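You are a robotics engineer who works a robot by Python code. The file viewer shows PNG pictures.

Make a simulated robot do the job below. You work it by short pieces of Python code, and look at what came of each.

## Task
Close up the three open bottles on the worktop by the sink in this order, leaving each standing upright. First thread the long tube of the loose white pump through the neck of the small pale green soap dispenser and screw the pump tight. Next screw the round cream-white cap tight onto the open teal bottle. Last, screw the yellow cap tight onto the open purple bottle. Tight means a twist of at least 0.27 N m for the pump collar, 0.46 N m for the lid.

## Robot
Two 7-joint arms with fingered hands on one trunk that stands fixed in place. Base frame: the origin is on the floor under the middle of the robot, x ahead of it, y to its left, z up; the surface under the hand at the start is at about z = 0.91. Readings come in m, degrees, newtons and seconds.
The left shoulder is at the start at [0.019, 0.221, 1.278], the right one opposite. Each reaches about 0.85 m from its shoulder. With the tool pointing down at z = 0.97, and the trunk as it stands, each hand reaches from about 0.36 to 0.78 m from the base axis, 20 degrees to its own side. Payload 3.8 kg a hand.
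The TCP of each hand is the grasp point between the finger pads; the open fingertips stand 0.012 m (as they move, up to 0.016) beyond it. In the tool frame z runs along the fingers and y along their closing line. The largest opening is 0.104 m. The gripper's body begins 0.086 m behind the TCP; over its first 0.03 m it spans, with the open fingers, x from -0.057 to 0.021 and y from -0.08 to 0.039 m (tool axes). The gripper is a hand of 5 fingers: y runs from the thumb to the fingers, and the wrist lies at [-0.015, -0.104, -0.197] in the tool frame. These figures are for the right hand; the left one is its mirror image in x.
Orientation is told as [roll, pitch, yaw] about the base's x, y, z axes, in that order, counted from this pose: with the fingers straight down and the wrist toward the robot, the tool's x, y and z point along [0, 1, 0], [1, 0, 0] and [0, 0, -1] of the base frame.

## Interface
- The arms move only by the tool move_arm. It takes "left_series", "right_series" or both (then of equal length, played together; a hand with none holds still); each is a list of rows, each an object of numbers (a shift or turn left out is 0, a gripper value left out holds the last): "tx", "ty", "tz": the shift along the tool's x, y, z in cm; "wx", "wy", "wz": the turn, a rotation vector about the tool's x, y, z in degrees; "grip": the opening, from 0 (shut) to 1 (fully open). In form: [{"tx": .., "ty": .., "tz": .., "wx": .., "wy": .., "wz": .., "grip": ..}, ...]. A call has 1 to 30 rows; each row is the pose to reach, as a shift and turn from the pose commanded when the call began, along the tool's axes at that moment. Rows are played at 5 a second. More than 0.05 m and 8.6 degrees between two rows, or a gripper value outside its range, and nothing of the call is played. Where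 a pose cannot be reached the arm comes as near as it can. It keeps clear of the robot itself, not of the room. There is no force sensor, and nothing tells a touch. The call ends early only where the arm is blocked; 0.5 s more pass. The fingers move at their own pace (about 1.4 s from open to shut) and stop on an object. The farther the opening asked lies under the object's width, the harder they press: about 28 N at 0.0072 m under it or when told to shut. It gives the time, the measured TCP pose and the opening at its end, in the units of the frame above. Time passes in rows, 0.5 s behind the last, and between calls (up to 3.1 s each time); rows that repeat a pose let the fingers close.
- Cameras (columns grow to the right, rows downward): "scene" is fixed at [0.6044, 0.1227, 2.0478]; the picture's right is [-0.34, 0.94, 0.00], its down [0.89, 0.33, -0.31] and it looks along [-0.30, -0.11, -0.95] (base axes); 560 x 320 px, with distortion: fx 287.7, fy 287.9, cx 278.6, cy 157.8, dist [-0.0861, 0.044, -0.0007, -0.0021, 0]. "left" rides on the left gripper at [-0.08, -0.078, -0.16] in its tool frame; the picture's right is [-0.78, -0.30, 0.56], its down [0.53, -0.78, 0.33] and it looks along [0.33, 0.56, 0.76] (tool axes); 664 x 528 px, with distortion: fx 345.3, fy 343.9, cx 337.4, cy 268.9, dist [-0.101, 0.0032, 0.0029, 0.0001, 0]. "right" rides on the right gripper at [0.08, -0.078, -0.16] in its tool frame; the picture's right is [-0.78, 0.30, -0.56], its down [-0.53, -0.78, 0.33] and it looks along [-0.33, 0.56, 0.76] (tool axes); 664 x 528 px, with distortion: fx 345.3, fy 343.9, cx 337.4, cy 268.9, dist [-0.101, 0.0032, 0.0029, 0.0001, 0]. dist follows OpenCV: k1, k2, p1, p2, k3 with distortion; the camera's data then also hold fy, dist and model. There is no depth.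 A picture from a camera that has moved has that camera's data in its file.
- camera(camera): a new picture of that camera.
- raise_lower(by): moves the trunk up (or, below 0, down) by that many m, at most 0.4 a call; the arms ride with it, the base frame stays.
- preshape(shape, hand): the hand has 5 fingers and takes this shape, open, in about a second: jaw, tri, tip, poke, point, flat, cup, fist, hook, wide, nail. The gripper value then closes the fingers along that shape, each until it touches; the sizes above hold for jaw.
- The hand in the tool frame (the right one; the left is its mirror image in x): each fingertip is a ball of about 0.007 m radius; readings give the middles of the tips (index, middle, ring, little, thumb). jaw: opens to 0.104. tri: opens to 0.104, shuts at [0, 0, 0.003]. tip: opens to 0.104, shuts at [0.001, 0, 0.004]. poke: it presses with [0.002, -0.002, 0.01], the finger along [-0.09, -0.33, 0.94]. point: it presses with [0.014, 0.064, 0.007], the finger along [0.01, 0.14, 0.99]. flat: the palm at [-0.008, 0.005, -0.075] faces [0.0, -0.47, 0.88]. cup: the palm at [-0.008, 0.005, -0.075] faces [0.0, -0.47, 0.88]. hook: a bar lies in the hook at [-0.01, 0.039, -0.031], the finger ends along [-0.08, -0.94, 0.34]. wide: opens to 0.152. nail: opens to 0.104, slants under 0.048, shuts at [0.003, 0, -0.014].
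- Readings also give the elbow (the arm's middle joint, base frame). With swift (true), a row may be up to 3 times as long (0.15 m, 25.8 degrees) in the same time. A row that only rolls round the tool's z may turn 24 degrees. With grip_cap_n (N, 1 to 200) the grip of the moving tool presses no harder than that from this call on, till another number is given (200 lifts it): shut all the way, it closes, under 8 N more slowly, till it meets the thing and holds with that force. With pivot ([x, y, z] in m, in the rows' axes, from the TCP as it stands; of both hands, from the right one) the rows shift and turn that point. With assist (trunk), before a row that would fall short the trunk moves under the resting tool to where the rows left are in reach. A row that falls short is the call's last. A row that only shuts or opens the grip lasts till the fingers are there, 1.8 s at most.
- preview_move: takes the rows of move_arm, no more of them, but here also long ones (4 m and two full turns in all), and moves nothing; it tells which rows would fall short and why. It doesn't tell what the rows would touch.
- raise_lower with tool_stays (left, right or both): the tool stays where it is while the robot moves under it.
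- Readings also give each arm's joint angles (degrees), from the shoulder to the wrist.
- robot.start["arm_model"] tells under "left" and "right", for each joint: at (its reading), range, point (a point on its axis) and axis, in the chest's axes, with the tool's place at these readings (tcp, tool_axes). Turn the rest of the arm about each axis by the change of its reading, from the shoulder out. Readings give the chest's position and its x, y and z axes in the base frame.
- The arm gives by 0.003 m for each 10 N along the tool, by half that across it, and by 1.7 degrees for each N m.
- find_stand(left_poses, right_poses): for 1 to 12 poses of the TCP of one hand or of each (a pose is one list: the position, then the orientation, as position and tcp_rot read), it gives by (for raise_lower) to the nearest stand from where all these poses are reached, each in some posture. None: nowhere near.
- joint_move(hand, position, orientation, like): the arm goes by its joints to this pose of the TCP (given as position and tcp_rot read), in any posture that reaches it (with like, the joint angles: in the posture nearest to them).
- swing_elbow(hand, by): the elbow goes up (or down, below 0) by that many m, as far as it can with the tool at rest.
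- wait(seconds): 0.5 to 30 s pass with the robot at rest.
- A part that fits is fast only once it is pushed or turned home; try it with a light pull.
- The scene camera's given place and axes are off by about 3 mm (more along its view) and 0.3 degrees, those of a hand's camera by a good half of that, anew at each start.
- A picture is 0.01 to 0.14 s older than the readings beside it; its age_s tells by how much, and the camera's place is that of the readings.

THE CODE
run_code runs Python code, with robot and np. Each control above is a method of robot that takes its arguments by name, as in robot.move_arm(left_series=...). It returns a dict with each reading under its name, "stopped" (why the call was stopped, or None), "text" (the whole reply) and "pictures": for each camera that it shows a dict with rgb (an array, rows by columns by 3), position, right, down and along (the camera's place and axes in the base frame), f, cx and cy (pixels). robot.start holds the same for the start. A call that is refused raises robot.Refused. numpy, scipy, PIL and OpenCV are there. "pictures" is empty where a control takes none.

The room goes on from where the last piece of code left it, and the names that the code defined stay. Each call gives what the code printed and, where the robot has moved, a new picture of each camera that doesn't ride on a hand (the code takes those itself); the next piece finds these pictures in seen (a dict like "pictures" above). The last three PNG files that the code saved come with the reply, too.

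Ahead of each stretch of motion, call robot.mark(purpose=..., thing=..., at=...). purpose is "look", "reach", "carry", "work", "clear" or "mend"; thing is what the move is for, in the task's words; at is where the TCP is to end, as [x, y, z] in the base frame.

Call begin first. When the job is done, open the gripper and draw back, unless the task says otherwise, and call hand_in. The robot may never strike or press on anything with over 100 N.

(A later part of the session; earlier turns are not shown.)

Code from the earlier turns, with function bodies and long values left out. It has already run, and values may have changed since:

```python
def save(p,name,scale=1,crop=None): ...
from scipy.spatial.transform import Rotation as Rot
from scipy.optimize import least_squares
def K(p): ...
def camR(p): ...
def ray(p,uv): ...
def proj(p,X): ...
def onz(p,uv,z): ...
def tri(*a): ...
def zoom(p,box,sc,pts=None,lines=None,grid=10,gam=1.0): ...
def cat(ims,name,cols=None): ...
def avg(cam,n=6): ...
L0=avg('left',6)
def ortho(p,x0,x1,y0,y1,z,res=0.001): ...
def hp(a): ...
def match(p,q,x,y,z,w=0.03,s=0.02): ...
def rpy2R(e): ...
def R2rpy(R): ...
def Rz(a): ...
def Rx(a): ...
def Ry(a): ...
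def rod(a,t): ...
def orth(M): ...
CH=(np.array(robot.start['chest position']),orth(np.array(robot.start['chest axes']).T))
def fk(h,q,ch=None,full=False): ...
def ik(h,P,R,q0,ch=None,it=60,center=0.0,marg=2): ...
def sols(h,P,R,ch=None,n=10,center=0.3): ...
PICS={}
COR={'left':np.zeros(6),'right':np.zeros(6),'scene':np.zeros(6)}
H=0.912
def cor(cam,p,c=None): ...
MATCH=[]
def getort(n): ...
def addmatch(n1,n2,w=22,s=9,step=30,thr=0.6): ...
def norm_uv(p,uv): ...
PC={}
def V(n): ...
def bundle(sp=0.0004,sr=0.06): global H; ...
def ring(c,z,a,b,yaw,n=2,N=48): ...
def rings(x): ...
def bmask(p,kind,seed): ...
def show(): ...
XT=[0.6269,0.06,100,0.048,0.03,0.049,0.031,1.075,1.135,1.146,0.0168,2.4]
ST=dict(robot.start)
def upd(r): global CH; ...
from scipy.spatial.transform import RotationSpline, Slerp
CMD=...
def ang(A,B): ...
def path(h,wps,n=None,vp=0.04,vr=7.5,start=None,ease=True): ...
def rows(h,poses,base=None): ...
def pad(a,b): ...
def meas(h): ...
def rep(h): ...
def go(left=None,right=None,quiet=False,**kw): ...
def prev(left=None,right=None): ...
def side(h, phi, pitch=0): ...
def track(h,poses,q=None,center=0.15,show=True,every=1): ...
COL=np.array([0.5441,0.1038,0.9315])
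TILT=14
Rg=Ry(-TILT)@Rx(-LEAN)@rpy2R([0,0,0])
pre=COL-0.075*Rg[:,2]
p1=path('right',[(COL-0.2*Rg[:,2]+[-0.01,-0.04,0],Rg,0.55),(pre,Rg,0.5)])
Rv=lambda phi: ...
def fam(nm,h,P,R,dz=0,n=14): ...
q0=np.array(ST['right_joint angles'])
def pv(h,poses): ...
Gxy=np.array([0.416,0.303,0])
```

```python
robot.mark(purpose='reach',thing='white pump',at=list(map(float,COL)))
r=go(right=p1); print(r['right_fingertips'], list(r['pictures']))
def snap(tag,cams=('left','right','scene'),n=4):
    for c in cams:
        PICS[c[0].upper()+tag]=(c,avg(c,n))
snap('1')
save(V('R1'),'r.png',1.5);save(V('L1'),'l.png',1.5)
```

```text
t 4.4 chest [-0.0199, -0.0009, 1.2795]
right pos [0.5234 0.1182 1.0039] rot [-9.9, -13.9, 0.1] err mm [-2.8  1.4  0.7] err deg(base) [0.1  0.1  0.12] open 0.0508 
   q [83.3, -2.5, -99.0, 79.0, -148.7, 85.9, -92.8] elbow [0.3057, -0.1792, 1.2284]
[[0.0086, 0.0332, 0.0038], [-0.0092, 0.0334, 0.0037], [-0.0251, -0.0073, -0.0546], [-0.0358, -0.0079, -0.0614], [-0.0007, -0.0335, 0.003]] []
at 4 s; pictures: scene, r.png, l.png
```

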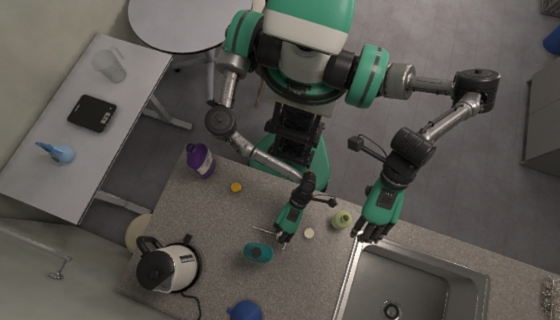

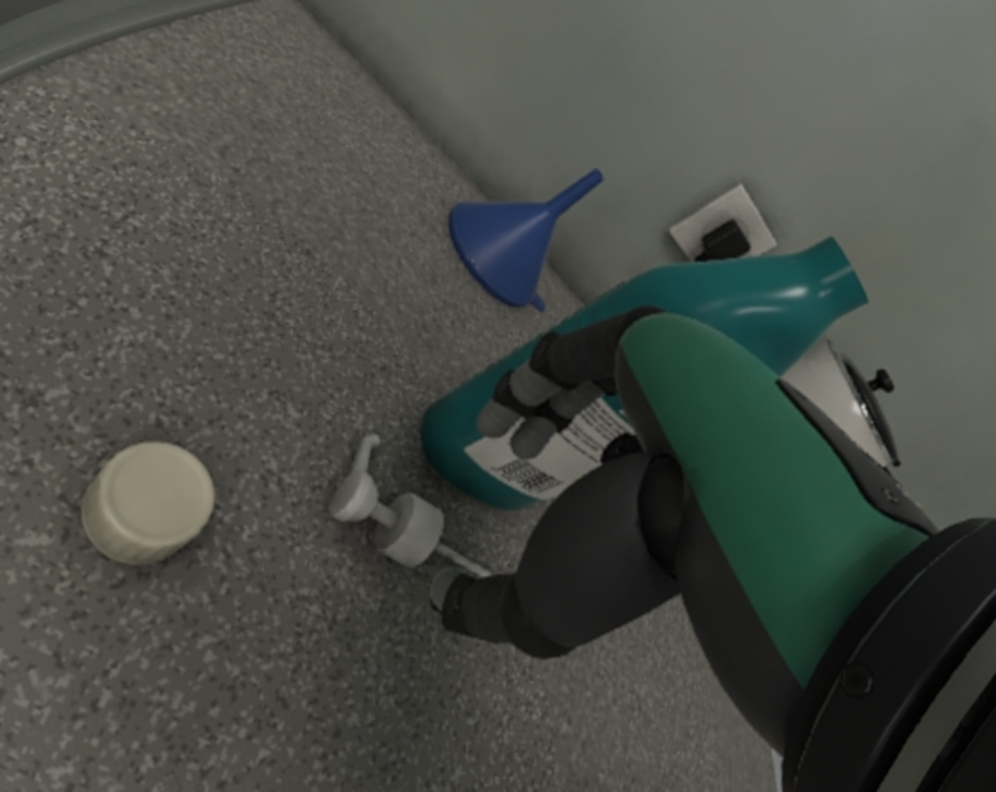

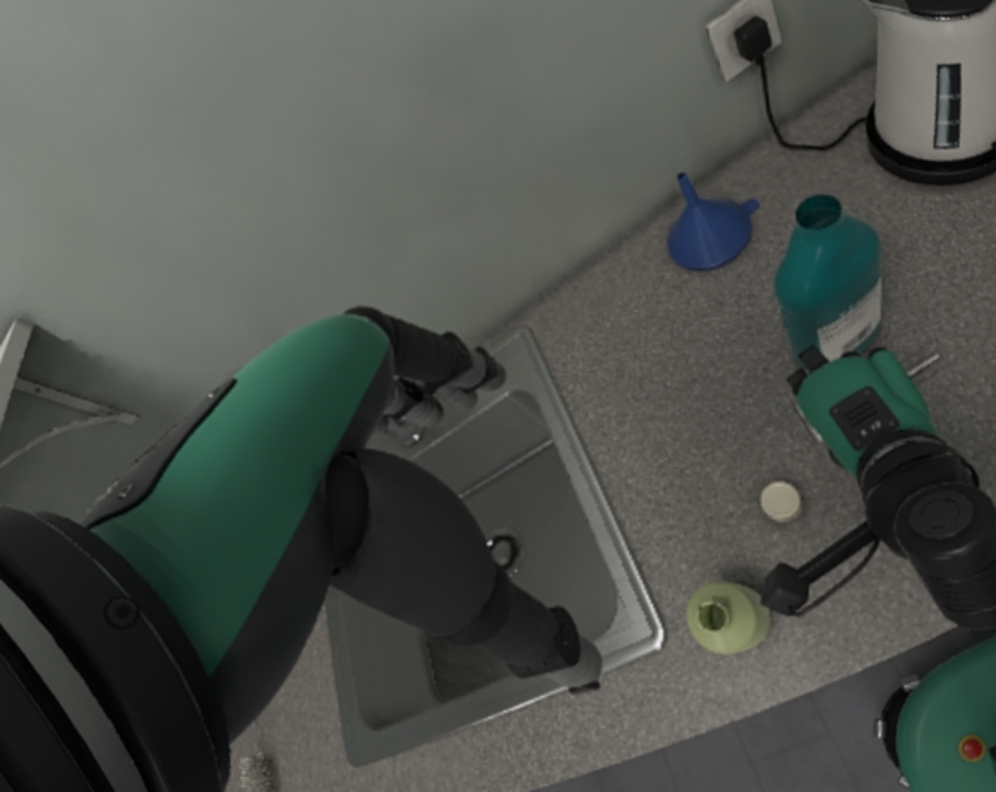

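```python
for n,st in (('R0',robot.start),('R1',ST)):
    p=PICS[n][1];P=np.array(st['right_position']);R=rpy2R(st['right_tcp_rot']);print(R.T@(p['position']-P),Rot.from_matrix(R.T@camR(p)).as_rotvec(degrees=True))
print(addmatch('R1','L0',step=20),addmatch('R1','S0',step=20),addmatch('R1','R0',step=20))
bundle()
def circ(c,ax,r,N=40):
    ax=np.array(ax,float);ax/=np.linalg.norm(ax);u=np.cross(ax,[1,0,0] if abs(ax[0])<.9 else [0,1,0]);u/=np.linalg.norm(u);v=np.cross(ax,u)
    t=np.linspace(0,2*np.pi,N+1)[:,None];return np.array(c)+r*(np.cos(t)*u+np.sin(t)*v)
def cyl(c,ax,r,l):
    ax=np.array(ax,float);ax/=np.linalg.norm(ax);return [circ(c+ax*l/2,ax,r),circ(c-ax*l/2,ax,r)]
AX=np.array([-0.035,1,0.0]);COL=np.array([0.5441,0.1038,0.931])
ln=cyl(COL,AX,0.0165,0.019)+[np.array([COL-AX*.107,COL+AX*.04])]
cat([zoom(V('R1'),(210,280,340,400),8,lines=ln,gam=.8)],'a.png')
cat([zoom(V('L0'),(520,230,635,300),8,lines=ln),zoom(V('R0'),(5,205,115,280),8,lines=ln)],'b.png')
cat([zoom(V('R1'),(45,285,155,385),8,gam=.9),zoom(V('R1'),(510,145,590,225),8,lines=rings(XT),gam=.8)],'c.png')
```

```text
[ 0.0821 -0.0766 -0.1607] [-38.5971  38.4342 143.7071]
[ 0.0802 -0.0751 -0.1601] [-38.4692  38.5292 143.5754]
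112 113 78
left [-0.7  0.3  0.6] [-0.08 -0.11 -0.06] sd [1.5 1.5 1.3] [0.14 0.13 0.12]
right [0.8 0.8 0.2] [-0.14  0.07 -0.03] sd [1.5 1.5 1.4] [0.13 0.12 0.13]
scene [0.2 0.6 0.9] [-0.09  0.1   0.08] sd [2.7 2.7 2.9] [0.17 0.15 0.16]
H 0.9111 0.0016 med res mm 0.02221848929183368
at 4 s; pictures: a.png, b.png, c.png
```

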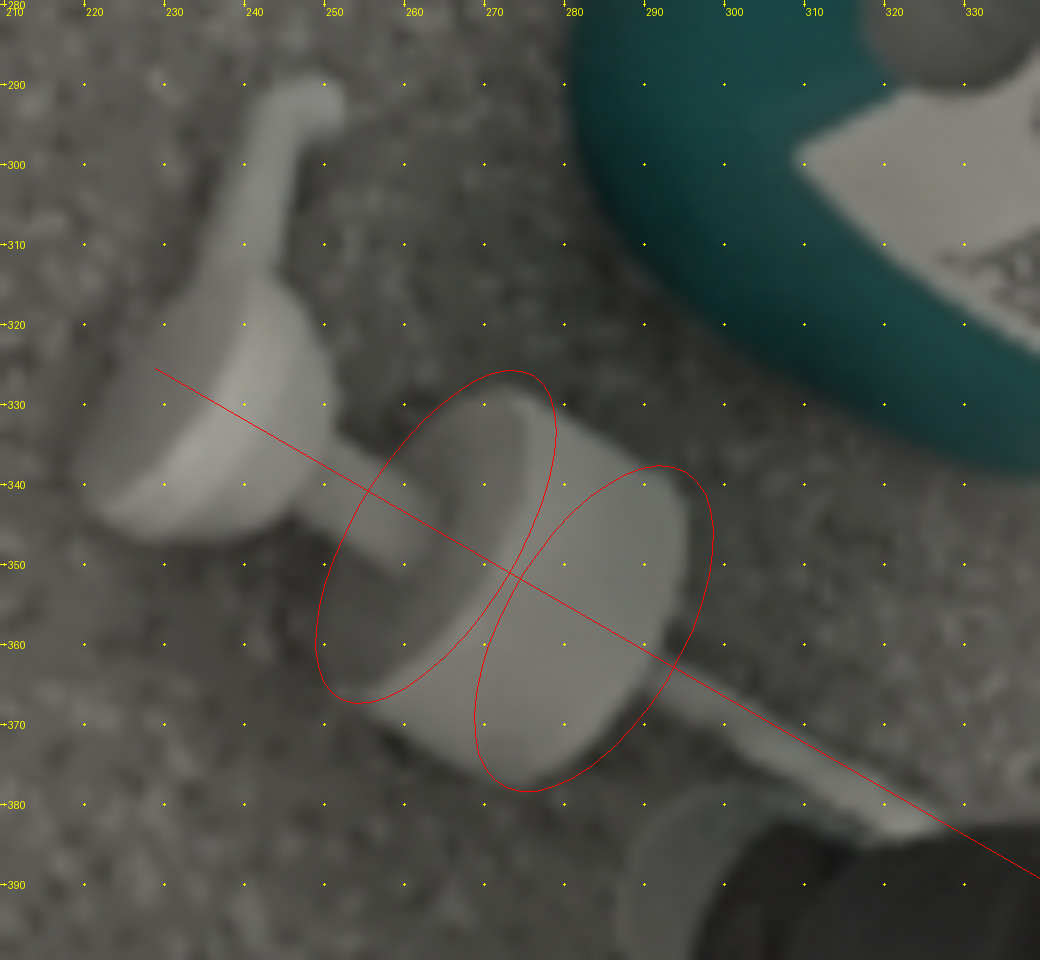

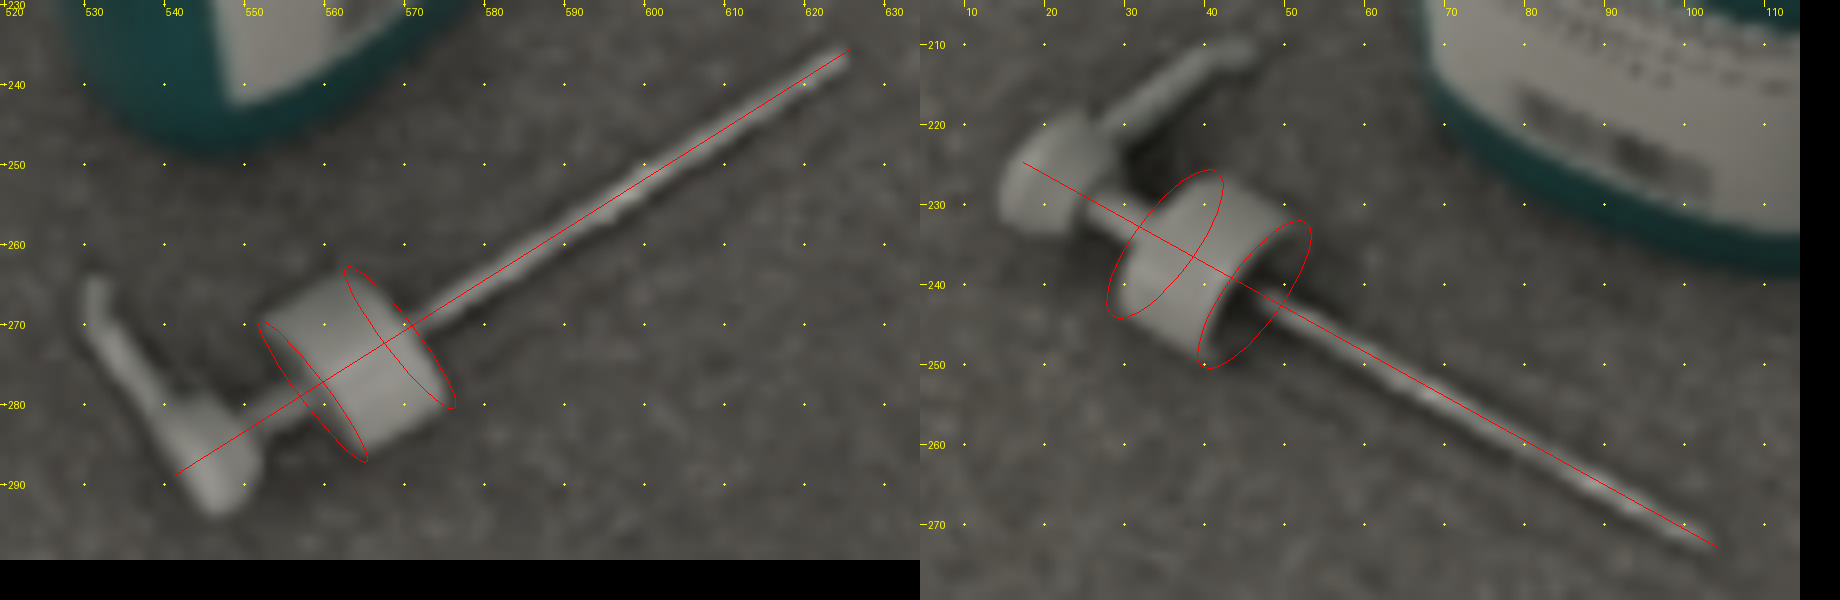

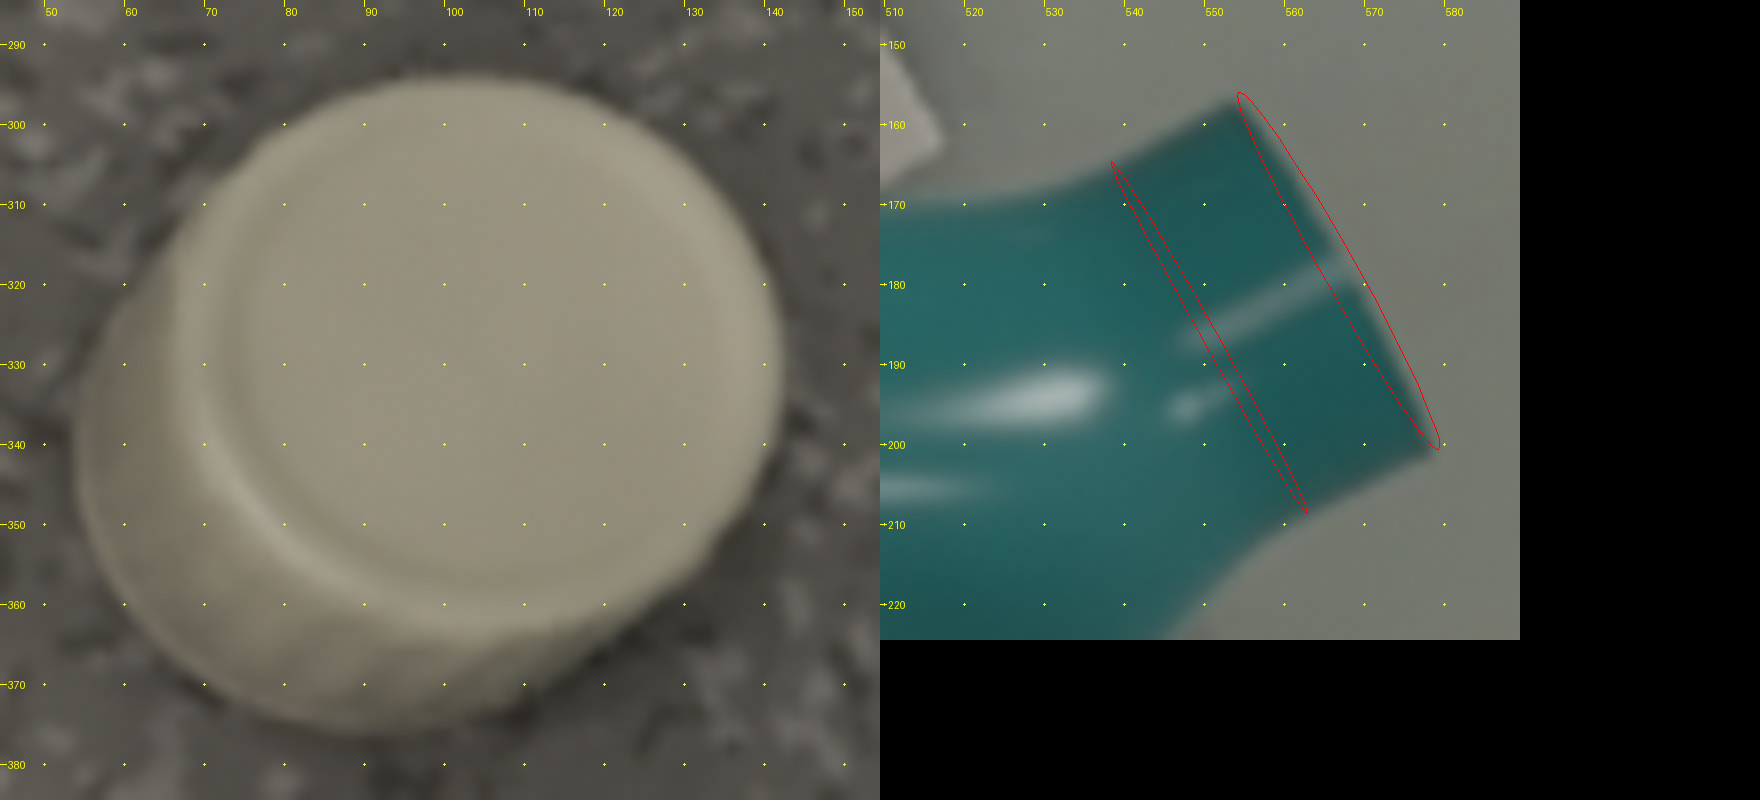

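```python
bundle(sp=0.0008,sr=0.08)
for n in PC: print(n,np.round(PC[n][:3]*1000,2),np.round(np.degrees(PC[n][3:]),2))
l,r0,r1,s_=V('L0'),V('R0'),V('R1'),V('S0')
c,e=tri((l,(563.8,274.7)),(r0,(40.7,238)),(r1,(272.9,353)));print('collar',c,e)
t,e=tri((l,(625,236.5)),(r0,(103.3,272)));print('tip',t,e)
hd,e=tri((l,(541.5,288.5)),(r0,(18,224.5)),(r1,(230.5,328.5)));print('head',hd,e)
print('nozzle',tri((l,(531.3,264.5)),(r0,(46,211)),(r1,(251,293))))
ax=(hd-t)/np.linalg.norm(hd-t);print(ax,(c-t)@ax,(hd-c)@ax,(c-t)-((c-t)@ax)*ax)
print('cream top',tri((l,(519.6,332.3)),(s_,(308.6,232.5)),(r1,(104.3,328.5))))
print('teal neck',tri((l,(545,140.7)),(r0,(104.4,133.5)),(s_,(255.8,252.1)),(r1,(566.2,179))))
print('green neck',tri((l,(474,410.5)),(s_,(345.2,217.3))))
cr=tri((l,(519.6,332.3)),(s_,(308.6,232.5)),(r1,(104.3,328.5)))[0]
ln=cyl(c,ax,0.0155,0.018)+[np.array([t,hd])]
cat([zoom(r1,(210,280,340,400),7,lines=ln,gam=.8),zoom(r1,(45,285,155,385),8,lines=[circ(cr,[0,0,1],.0185),circ([cr[0],cr[1],H],[0,0,1],.0195)])],'a.png')
```

```text
left [-0.7  0.3  0.5] [-0.07 -0.11 -0.06] sd [1.5 1.5 1.4] [0.14 0.14 0.12]
right [0.7 0.8 0.3] [-0.12  0.06 -0.01] sd [1.5 1.5 1.5] [0.14 0.13 0.13]
scene [0.3 0.5 0.5] [-0.08  0.11  0.07] sd [2.7 2.7 3.1] [0.17 0.16 0.18]
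H 0.9112 0.002 med res mm 0.01883751369290143
L0 [-0.16  0.07  0.1 ] [-0.02 -0.02 -0.01]
R0 [0.08 0.26 0.06] [-0.03  0.01 -0.02]
R1 [ 0.07 -0.08  0.01] [0.   0.   0.02]
collar [0.5442 0.104  0.9305] [0.0006, 0.0004, 0.0007]
tip [ 0.5475 -0.0013  0.9323] [0.0006, 0.0006]
head [0.5426 0.1429 0.9315] [0.0006, 0.0008, 0.0014]
nozzle (array([0.5899, 0.1321, 0.9171]), [0.0009, 0.0005, 0.0012])
[-0.0339  0.9994 -0.0055] 0.10541265913826788 0.03888163969443644 [ 0.0003  0.     -0.0013]
cream top (array([0.4993, 0.2078, 0.9316]), [0.0005, 0.0006, 0.0007])
teal neck (array([0.6274, 0.06  , 1.1454]), [0.0004, 0.0004, 0.0006, 0.0005])
green neck (array([0.4163, 0.3047, 1.035 ]), [0.0004, 0.0004])
at 4 s; pictures: a.png
```

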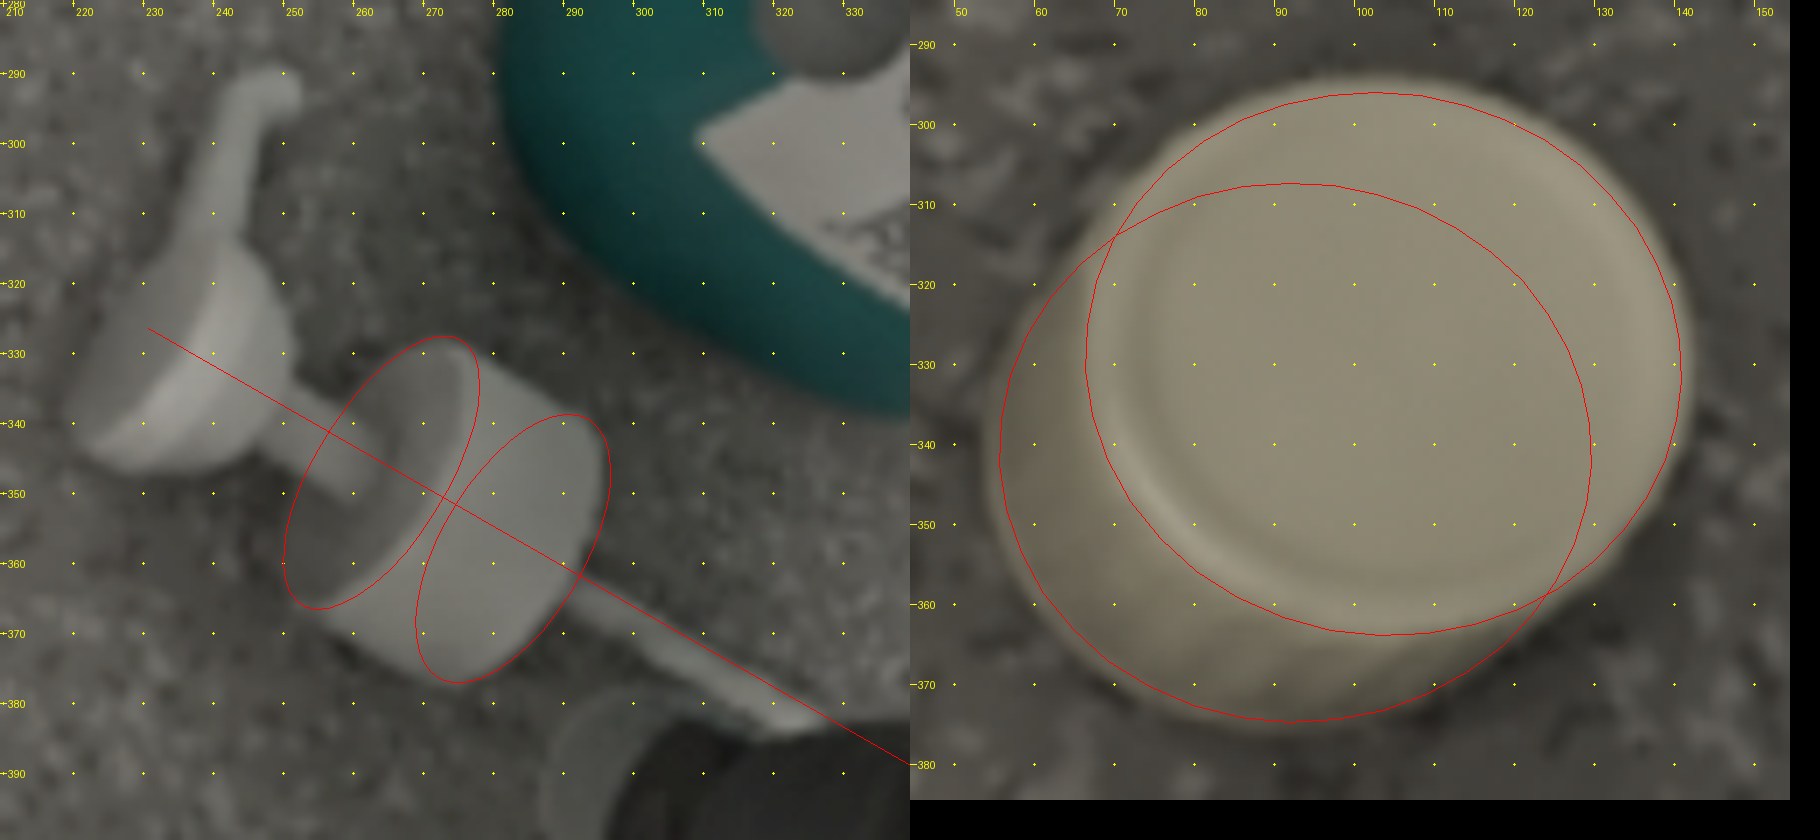

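```python
OFF={'left':np.array([-.08,-.078,-.16]),'right':np.array([.08,-.078,-.16])}
RC={'left':rpy2R([0,0,0]).T@camR(L0)}
Mx=np.diag([-1,1,1.]); RC['right']=Mx@RC['left']@Mx
print(Rot.from_matrix(RC['right']).as_rotvec(degrees=True))
a=np.array([-0.33,0.56,0.76]);print(RC['right'])
def tool(n):
    h,p=PICS[n];R=camR(p)@RC[h].T;return np.array(p['position'])-R@OFF[h],R
for n in ('L0','L1','R0','R1'): P,R=tool(n);print(n,P,R2rpy(R))
def sph(p,c,r): return circ(c,np.array(c)-p['position'],r)
def tips(n,ft):
    P,R=tool(n);p=V(n);return [sph(p,P+R@np.array(t),.007) for t in ft]
cat([zoom(V('R1'),(280,210,400,320),7,lines=tips('R1',ST['right_fingertips']),gam=.6),zoom(V('R1'),(270,350,380,450),7,lines=tips('R1',ST['right_fingertips']),gam=.6)],'a.png')
cat([zoom(V('L0'),(240,210,360,320),7,lines=tips('L0',ST['left_fingertips']),gam=.6),zoom(V('L0'),(320,380,430,480),7,lines=tips('L0',ST['left_fingertips']),gam=.6)],'b.png')
```

```text
[-38.5622  38.3749 143.5919]
[[-0.7758 -0.5354 -0.3338]
 [ 0.2975 -0.777   0.5548]
 [-0.5564  0.3311  0.7621]]
L0 [0.4498 0.2789 1.3576] [0. 0. 0.]
L1 [0.4499 0.279  1.3575] [-0.0043 -0.0123 -0.0066]
R0 [ 0.4529 -0.1903  1.3731] [ 0.0347 -0.0521 -0.1171]
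R1 [0.5265 0.1188 1.0047] [ -9.831  -13.9802   0.1632]
at 4 s; pictures: a.png, b.png
```

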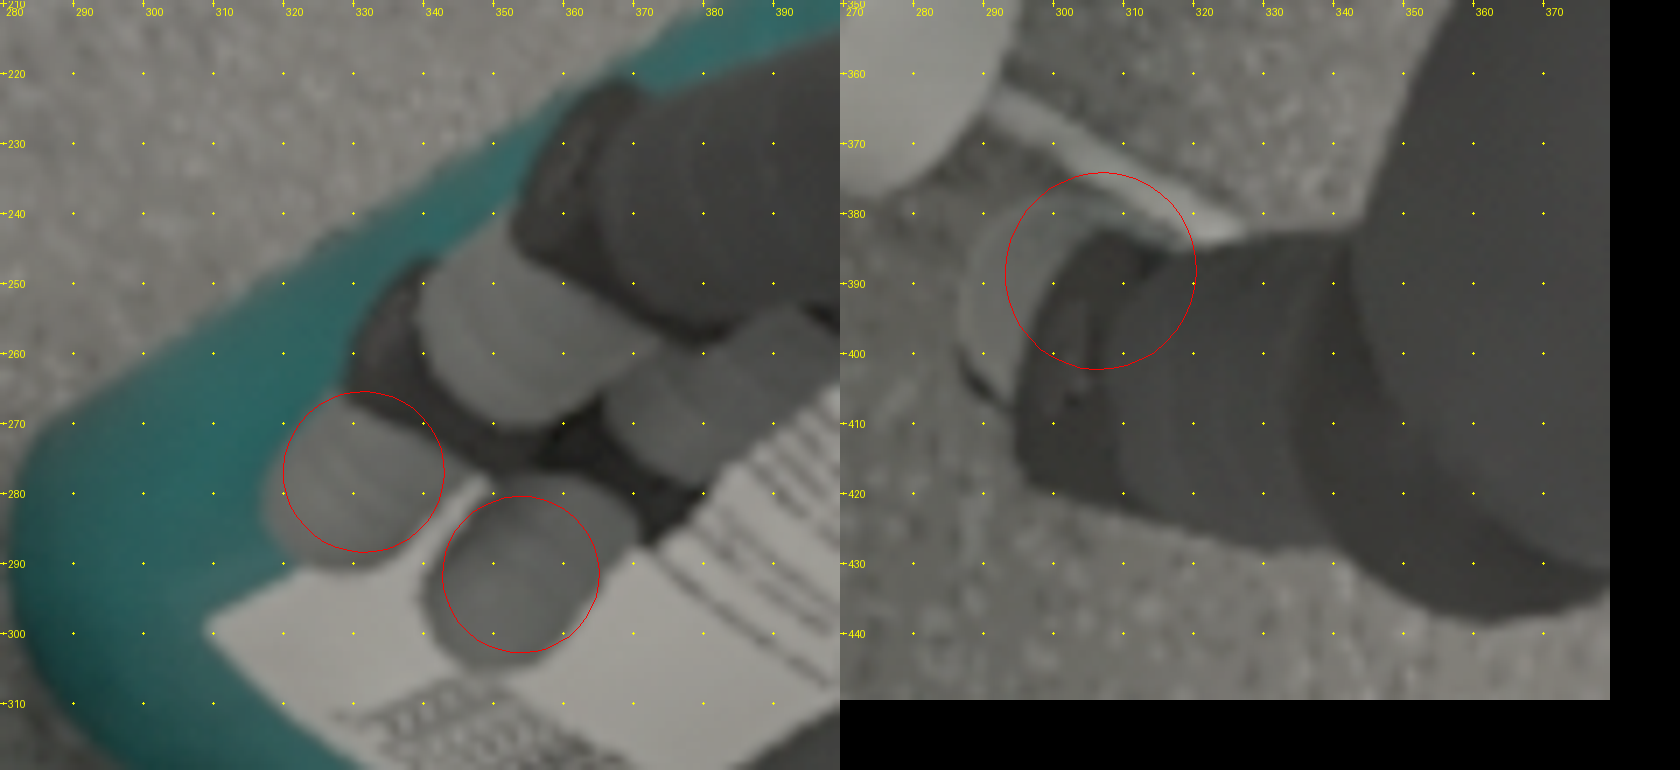

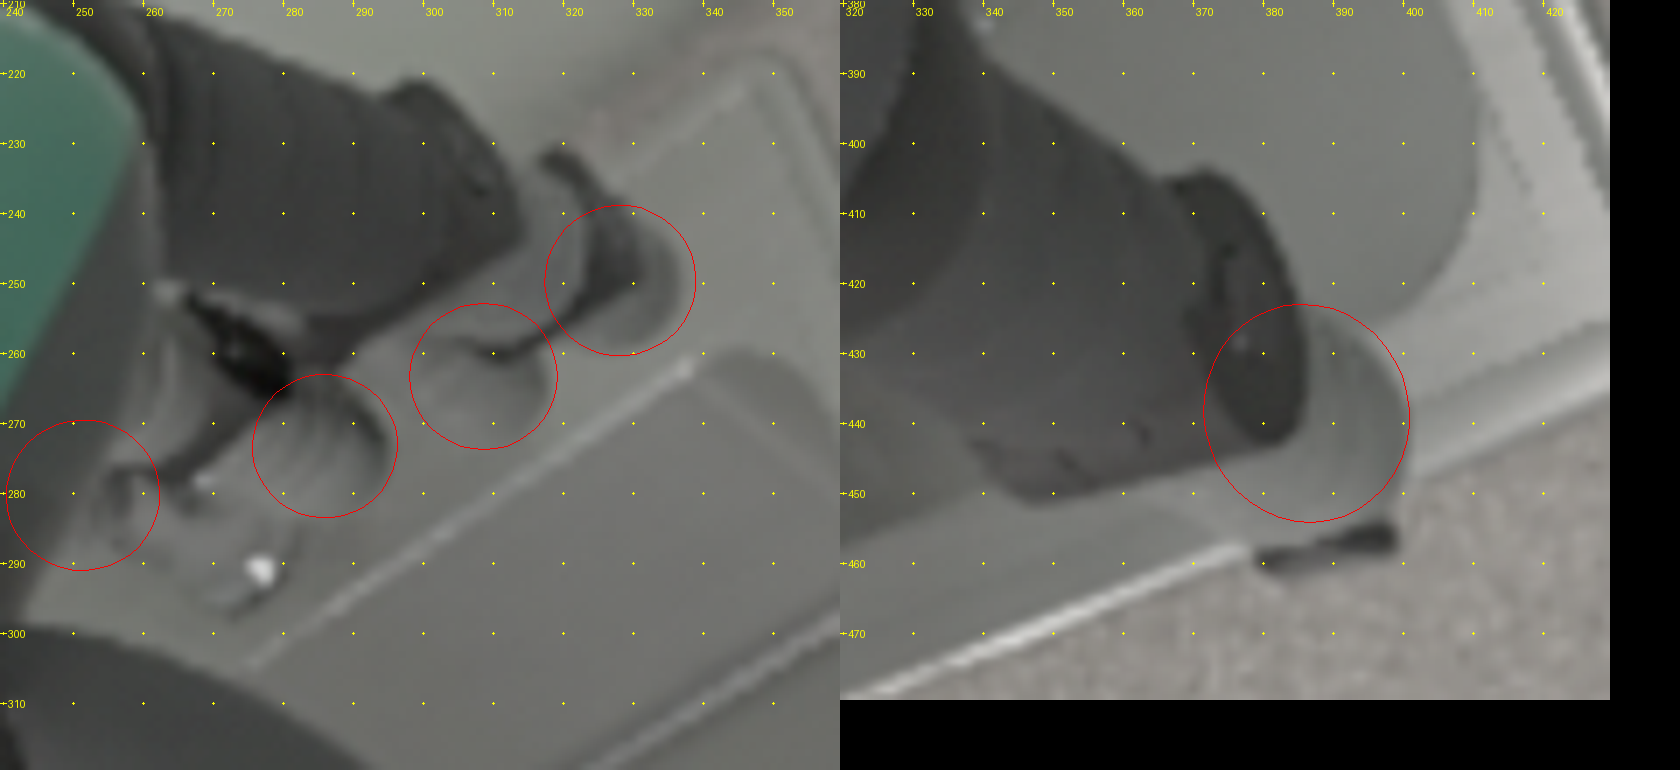

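```python
FT=[('right',ST['right_fingertips'][0],(328.6,279.7),.7),('right',ST['right_fingertips'][1],(351,294),.7),('right',ST['right_fingertips'][4],(301.5,392.5),1.5),
    ('left',ST['left_fingertips'][0],(326.5,249.3),1),('left',ST['left_fingertips'][1],(307,262.8),1),('left',ST['left_fingertips'][2],(284.5,272.8),1),('left',ST['left_fingertips'][4],(386.5,440),1.5)]
def bundle(sp=0.0006,sr=0.07,verbose=True):
    global H
    groups={}
    for n1,n2,a,b in MATCH: groups.setdefault((n1,n2),[]).append((a,b))
    Gs=[(n1,n2,norm_uv(PICS[n1][1],[x[0] for x in v]),norm_uv(PICS[n2][1],[x[1] for x in v])) for (n1,n2),v in groups.items()]
    names=sorted({n for g in Gs for n in g[:2]}); hn=[n for n in names if PICS[n][0]!='scene']
    cams=['left','right','scene']; base={n:(np.array(PICS[n][1]['position']),camR(PICS[n][1])) for n in names}
    sig=np.r_[[.0017]*3,[np.radians(.17)]*3,[.0017]*3,[np.radians(.17)]*3,.003,.003,.005,[np.radians(.3)]*3,.004,np.tile([sp]*3+[np.radians(sr)]*3,len(hn))]
    ft=[(cams.index(h),RC[h].T@(np.array(t)-OFF[h]),norm_uv(L0,[uv])[0,:2],s) for h,t,uv,s in FT]
    def f(xx,parts=False):
        x=xx*sig; h=0.91+x[18]; po={}
        for n in names:
            k=cams.index(PICS[n][0]); c=x[6*k:6*k+6].copy()
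            if n in hn: c+=x[19+6*hn.index(n):25+6*hn.index(n)]
            o,Rm=base[n]; po[n]=(o+Rm@c[:3],Rm@Rot.from_rotvec(c[3:]).as_matrix())
        out=[]
        for n1,n2,a,b in Gs:
            X=[]
            for n,v in ((n1,a),(n2,b)):
                o,Rm=po[n];d=v@Rm.T;X.append(o[:2]+d[:,:2]*((h-o[2])/d[:,2:]))
            e=(X[0]-X[1]).ravel()/0.0003
            out.append(e if parts else np.sign(e)*np.sqrt(2*np.log1p(e*e/2)))
        if parts: return out
        for k,t,n,s in ft:
            c=x[6*k:6*k+6];v=Rot.from_rotvec(c[3:]).as_matrix().T@(t-c[:3]);out.append((v[:2]/v[2]-n)*345/s)
        return np.r_[np.concatenate(out),xx]
    s=least_squares(f,np.zeros(len(sig)))
    x=s.x*sig; sd=np.sqrt(np.diag(np.linalg.inv(s.jac.T@s.jac)))*sig
    for k,c in enumerate(cams):
        COR[c]=x[6*k:6*k+6]; print(c,np.round(COR[c][:3]*1000,1),np.round(np.degrees(COR[c][3:]),2),'sd',np.round(sd[6*k:6*k+3]*1000,1),np.round(np.degrees(sd[6*k+3:6*k+6]),2))
    for k,n in enumerate(hn):
        PC[n]=x[19+6*k:25+6*k]
        if verbose: print('  ',n,np.round(PC[n][:3]*1000,2),np.round(np.degrees(PC[n][3:]),2))
    H=0.91+x[18]; print('H',round(H,4),round(sd[18],4),'med res mm',np.median(np.abs(np.concatenate(f(s.x,True))))*0.3)
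bundle()
l,r0,r1,s_=V('L0'),V('R0'),V('R1'),V('S0')
c,e=tri((l,(563.8,274.7)),(r0,(40.7,238)),(r1,(272.9,353)));print('collar',c,e, onz(r1,(272.9,353),H+.0165))
print('cream top',tri((l,(519.6,332.3)),(s_,(308.6,232.5)),(r1,(104.3,328.5))))
print('teal neck',tri((l,(545,140.7)),(r0,(104.4,133.5)),(s_,(255.8,252.1)),(r1,(566.2,179))))
print('green neck',tri((l,(474,410.5)),(s_,(345.2,217.3))))
# index joints, assumed in the finger's plane x=0.009..0.012
P,R=tool('R1')
for nm,uv,xx in (('dip',(340,260),.010),('pip',(364,240),.011),('pip outer',(367,221),.011),('dip outer',(338,247),.010),('knuckle outer',(432,205),.012)):
    o,d=ray(r1,uv);o=R.T@(o-P);d=R.T@d;print(nm,o+d*(xx-o[0])/d[0])
```

```text
left [-0.4  0.8  1.8] [ 0.02 -0.07 -0.14] sd [0.6 0.6 0.9] [0.13 0.12 0.11]
right [ 2.6 -0.8  1.6] [-0.13  0.02 -0.12] sd [0.5 0.6 1.1] [0.13 0.11 0.12]
scene [0.  0.8 0.8] [-0.12  0.08  0.1 ] sd [2.7 2.7 2.8] [0.16 0.15 0.17]
   L0 [-0.19 -0.11 -0.02] [ 0.02 -0.03 -0.03]
   R0 [-0.08  0.17  0.  ] [-0.03 -0.01 -0.02]
   R1 [-0.03  0.08  0.07] [-0.01 -0.    0.01]
H 0.9126 0.0015 med res mm 0.0189951511467279
collar [0.5455 0.1033 0.9319] [0.0002, 0.0, 0.0002] [0.5471 0.1014 0.9291]
cream top (array([0.5004, 0.207 , 0.9341]), [0.0002, 0.0004, 0.0005])
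teal neck (array([0.6285, 0.0597, 1.1461]), [0.001, 0.0006, 0.0004, 0.0003])
green neck (array([0.4174, 0.304 , 1.0348]), [0.0002, 0.0002])
dip [ 0.01    0.0435 -0.005 ]
pip [ 0.011   0.0468 -0.0283]
pip outer [ 0.011   0.0648 -0.0237]
dip outer [0.01   0.0595 0.0057]
knuckle outer [ 0.012   0.0389 -0.0804]
at 4 s; pictures: none, as the robot has not moved
```

```python
P,R=tool('R1')
def grid_tool(P,R,x):
    out=[]
    for y in (0.05,0.06,0.07): out.append(np.array([P+R@[x,y,z] for z in (-.05,-.04,-.03,-.02)]))
    return out
cat([zoom(V('S1'),(255,205,310,265),14,lines=grid_tool(P,R,-.009)+tips('R1',ST['right_fingertips'])[:0],gam=.6,grid=5),zoom(V('L1'),(510,215,600,290),10,lines=grid_tool(P,R,-.009),gam=.6)],'a.png')
cat([zoom(V('R0'),(290,190,450,320),6,gam=.6),zoom(V('R1'),(290,190,450,320),6,gam=.6,lines=grid_tool(P,R,-.009))],'b.png')
```

```text
at 4 s; pictures: a.png, b.png
```

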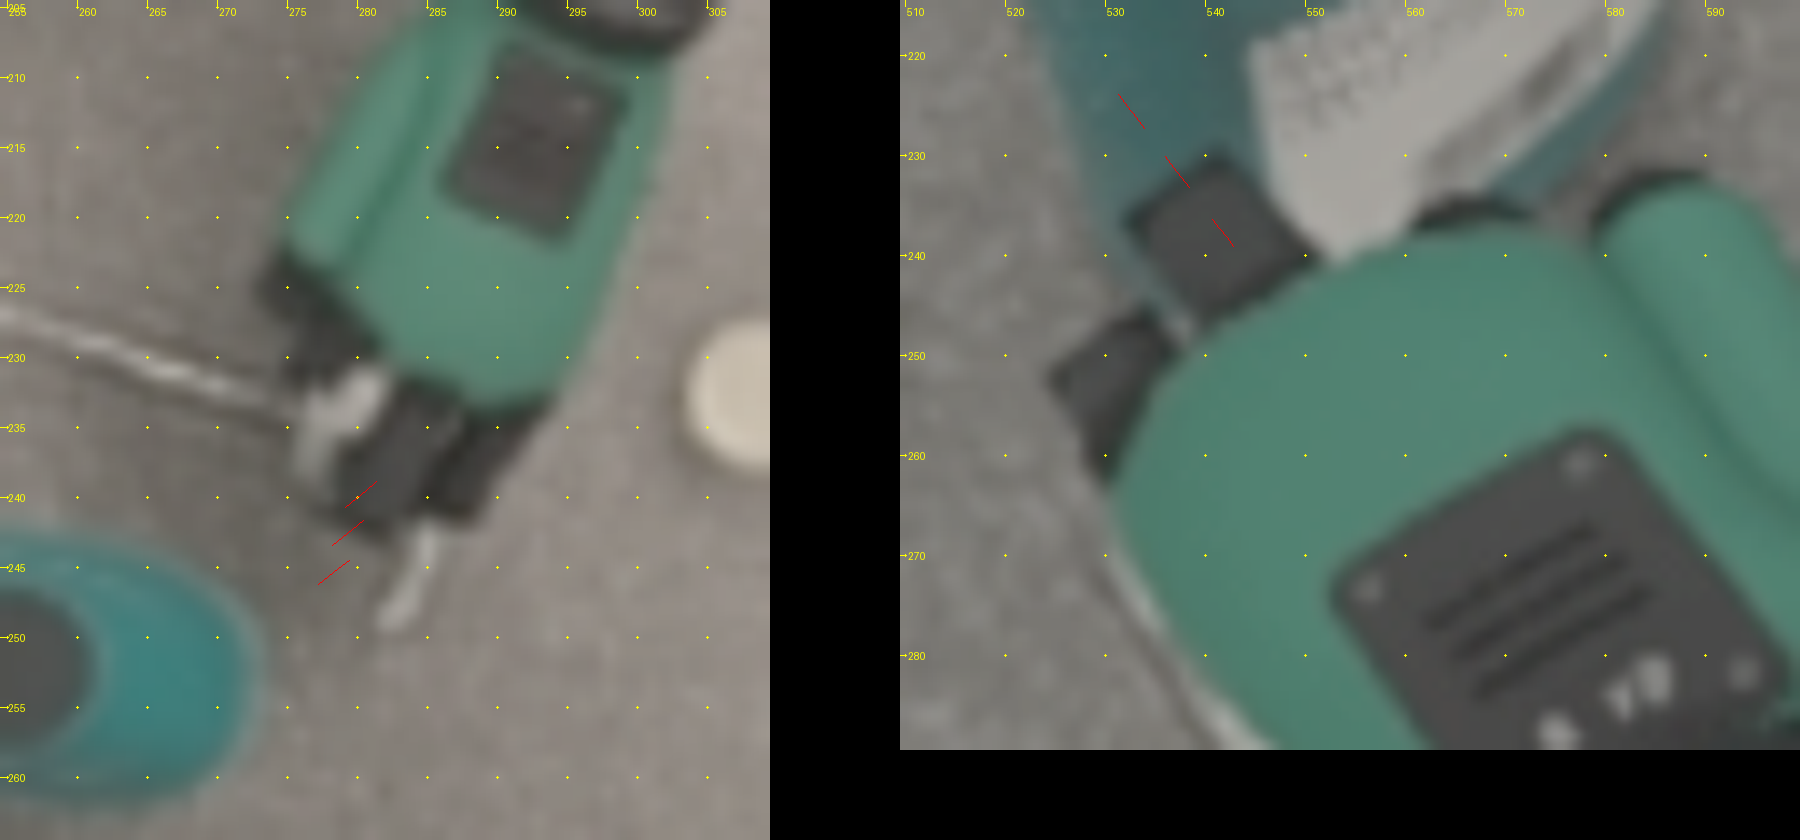

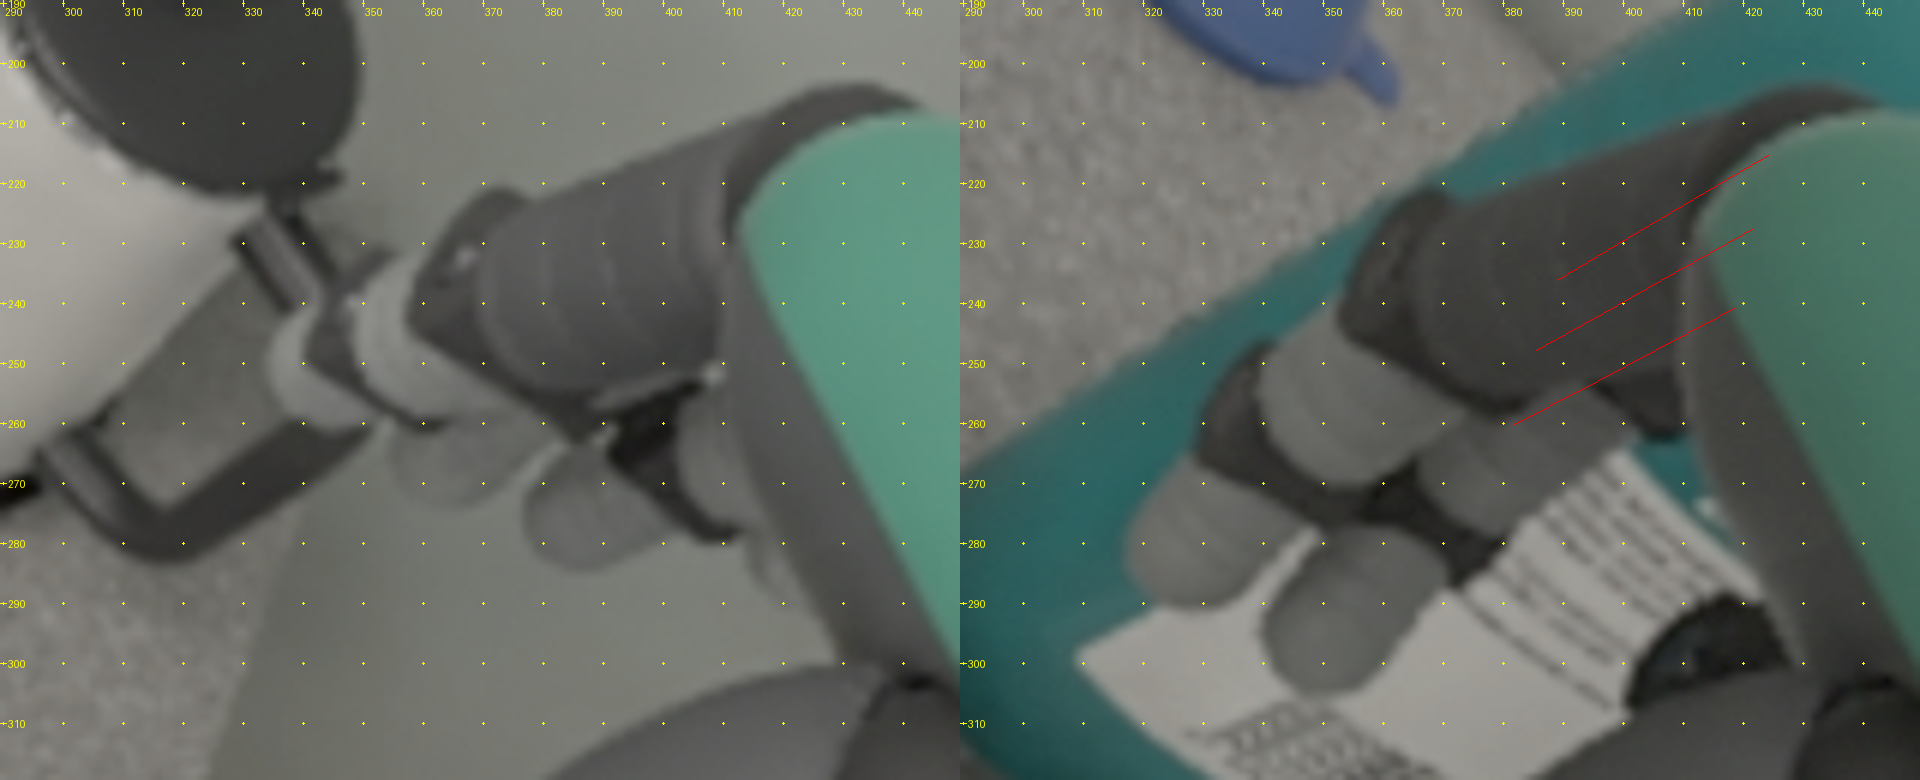

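```python
def rebase(h,n=None):
    if n is None:
        PICS['_']=(h,robot.camera(camera=h)['pictures'][h]); n='_'
    P,R=tool(n); print('rebase',h,np.round((P-CMD[h][0])*1000,1),np.round(np.degrees(Rot.from_matrix(R@CMD[h][1].T).as_rotvec()),2)); CMD[h][0]=P;CMD[h][1]=R
rebase('right','R1')
TILT=17.5;LEAN=14
COL=np.array([0.5458,0.103,0.9313])
Rg=Rz(2)@Ry(-TILT)@Rx(-LEAN)@rpy2R([0,0,0])
Pg=COL-0.002*Rg[:,2]
p=path('right',[(Pg-0.04*Rg[:,2],Rg,0.44),(Pg,Rg,0.43)],vp=0.018)
print(len(p));r=go(right=p)
snap('2',('right','scene'))
P,R=tool('R2');print(P-Pg,R2rpy(R))
cat([zoom(V('R2'),(200,200,440,440),4,gam=.7,lines=tips('R2',ST['right_fingertips'])+cyl(COL,ax,.0155,.018)),zoom(V('S2'),(240,205,310,270),14,gam=.6,grid=5)],'a.png')
```

```text
rebase right [0.2 1.9 1.6] [0.16 0.02 0.2 ]
6
t 6.1 chest [-0.0203, 0.001, 1.2785]
right pos [0.5433 0.1006 0.9322] rot [-14.4, -17.4, 1.7] err mm [-1.9 -2.9 -1. ] err deg(base) [-0.38  0.09 -0.42] open 0.0452 
   q [72.9, -4.0, -100.8, 70.3, -162.1, 81.8, -94.2] elbow [0.29, -0.1701, 1.1791]
[-0.0002 -0.0015 -0.0008] [-14.4433 -17.5611   1.7757]
at 6 s; pictures: scene, a.png
```

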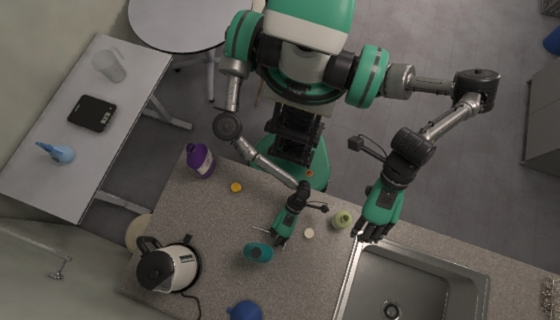

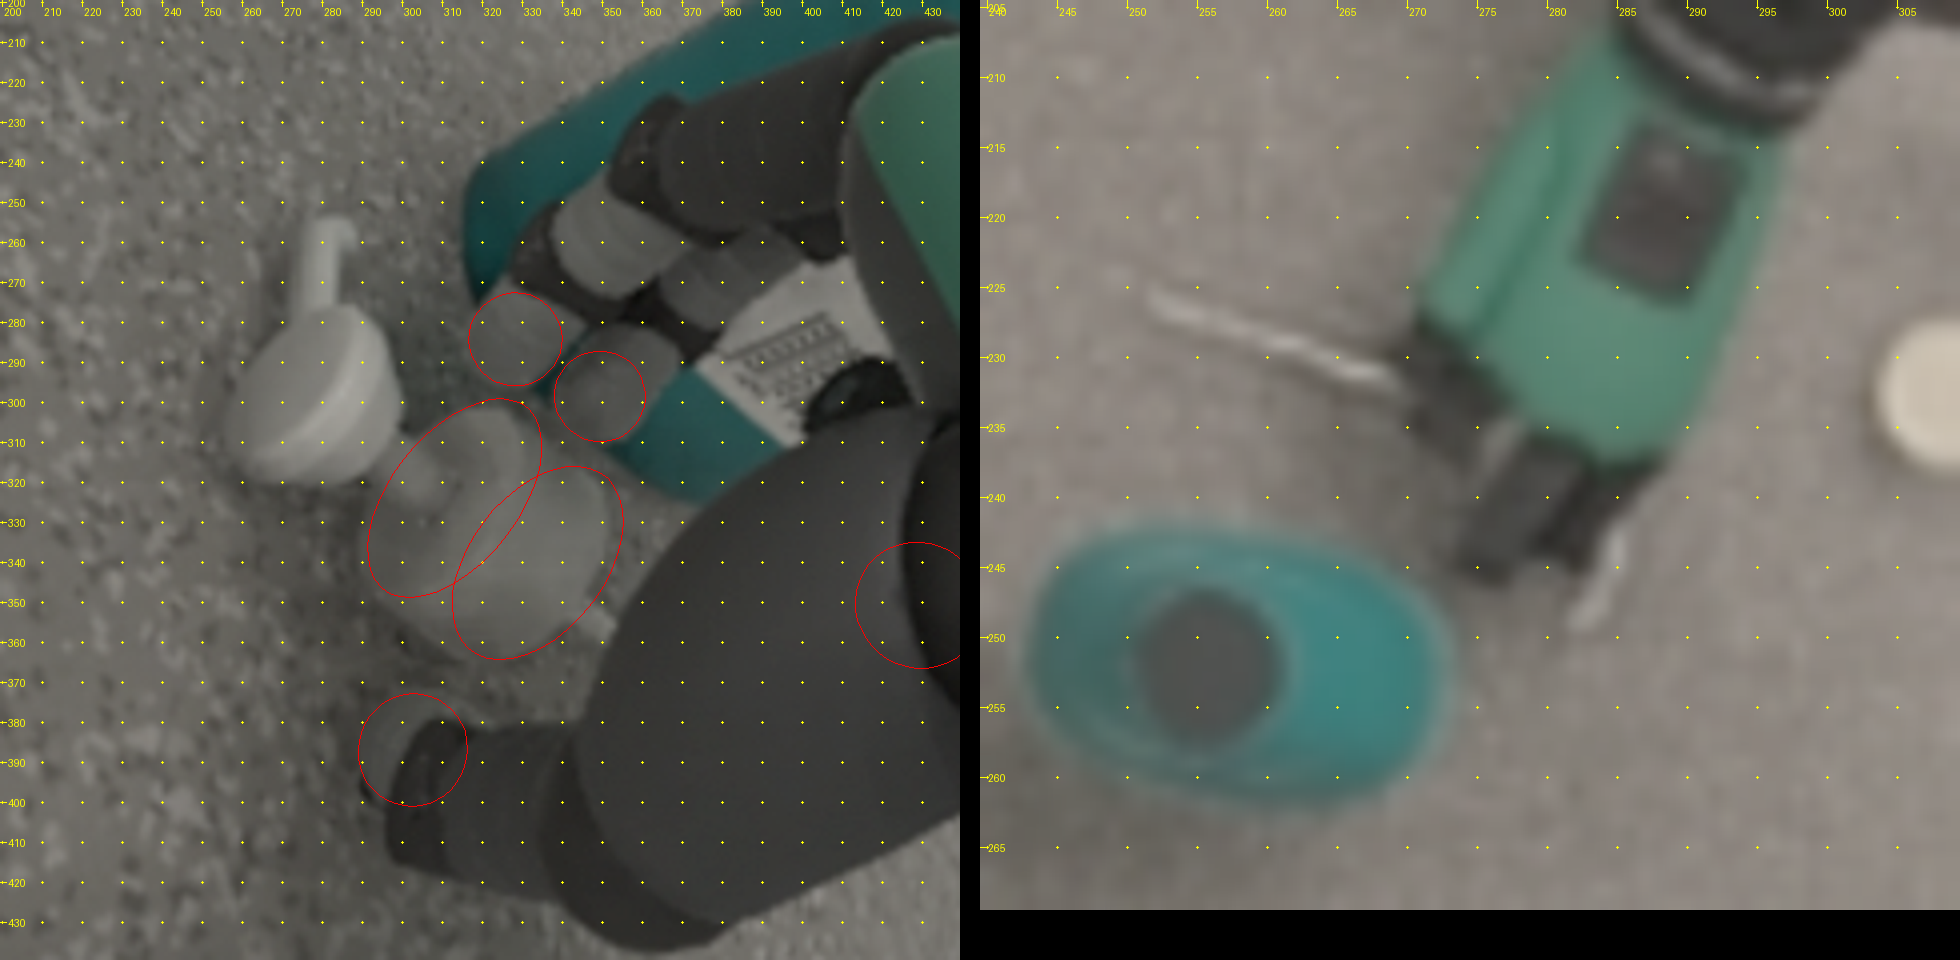

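```python
rebase('right','R2')
P,R,_=CMD['right']
Pn=P+[0,0.0011,0]
r=go(right=[[Pn,R,0.38],[Pn,R,0.15]])
print(r['right_fingertips'])
snap('3',('right',))
cat([zoom(V('R3'),(200,200,440,440),4,gam=.7,lines=tips('R3',ST['right_fingertips'])+cyl(COL,ax,.0155,.018))],'a.png')
for phi in (100,105,110,115,120):
    p=path('right',[(Pn-0.05*R[:,2],R,None),(np.array([0.46,0.17,1.12]),Slerp([0,1],Rot.from_matrix([R,side('right',phi,LEAN)]))(.55).as_matrix(),None),(Gxy+[0,0,1.175],side('right',phi,LEAN),None)])
    print(phi,len(p),pv('right',p+[[Gxy+[0,0,1.03],side('right',phi,LEAN),.2],[Gxy+[0,0,.98],side('right',phi,LEAN),.2]]))
```

```text
rebase right [-0.2 -1.5 -0.8] [-0.42 -0.07 -0.36]
t 7.2 chest [-0.0205, 0.001, 1.2786]
right pos [0.5444 0.1022 0.9325] rot [-14.4, -17.6, 1.7] err mm [-0.6 -0.8  0.2] err deg(base) [ 0.04 -0.04 -0.06] open 0.0265 
   q [72.9, -4.4, -100.8, 69.8, -162.1, 81.7, -94.2] elbow [0.2893, -0.1697, 1.1761]
[[0.0091, 0.0213, 0.0045], [-0.0086, 0.0207, 0.0033], [-0.0248, -0.007, -0.0621], [-0.0363, -0.0081, -0.0677], [0.0009, -0.0171, 0.0019]]
100 16 every row is in reach
105 16 every row is in reach
110 16 every row is in reach
115 16 every row is in reach
120 16 right hand would fall short: row 18 (row 18: joint 7 at its end (1 is at the shoulder); short by 0.011 m and 0.0 degrees; another posture of the arm reaches the last pose; with assist the robot looks for a place from which the row
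at 7 s; pictures: scene, a.png
```

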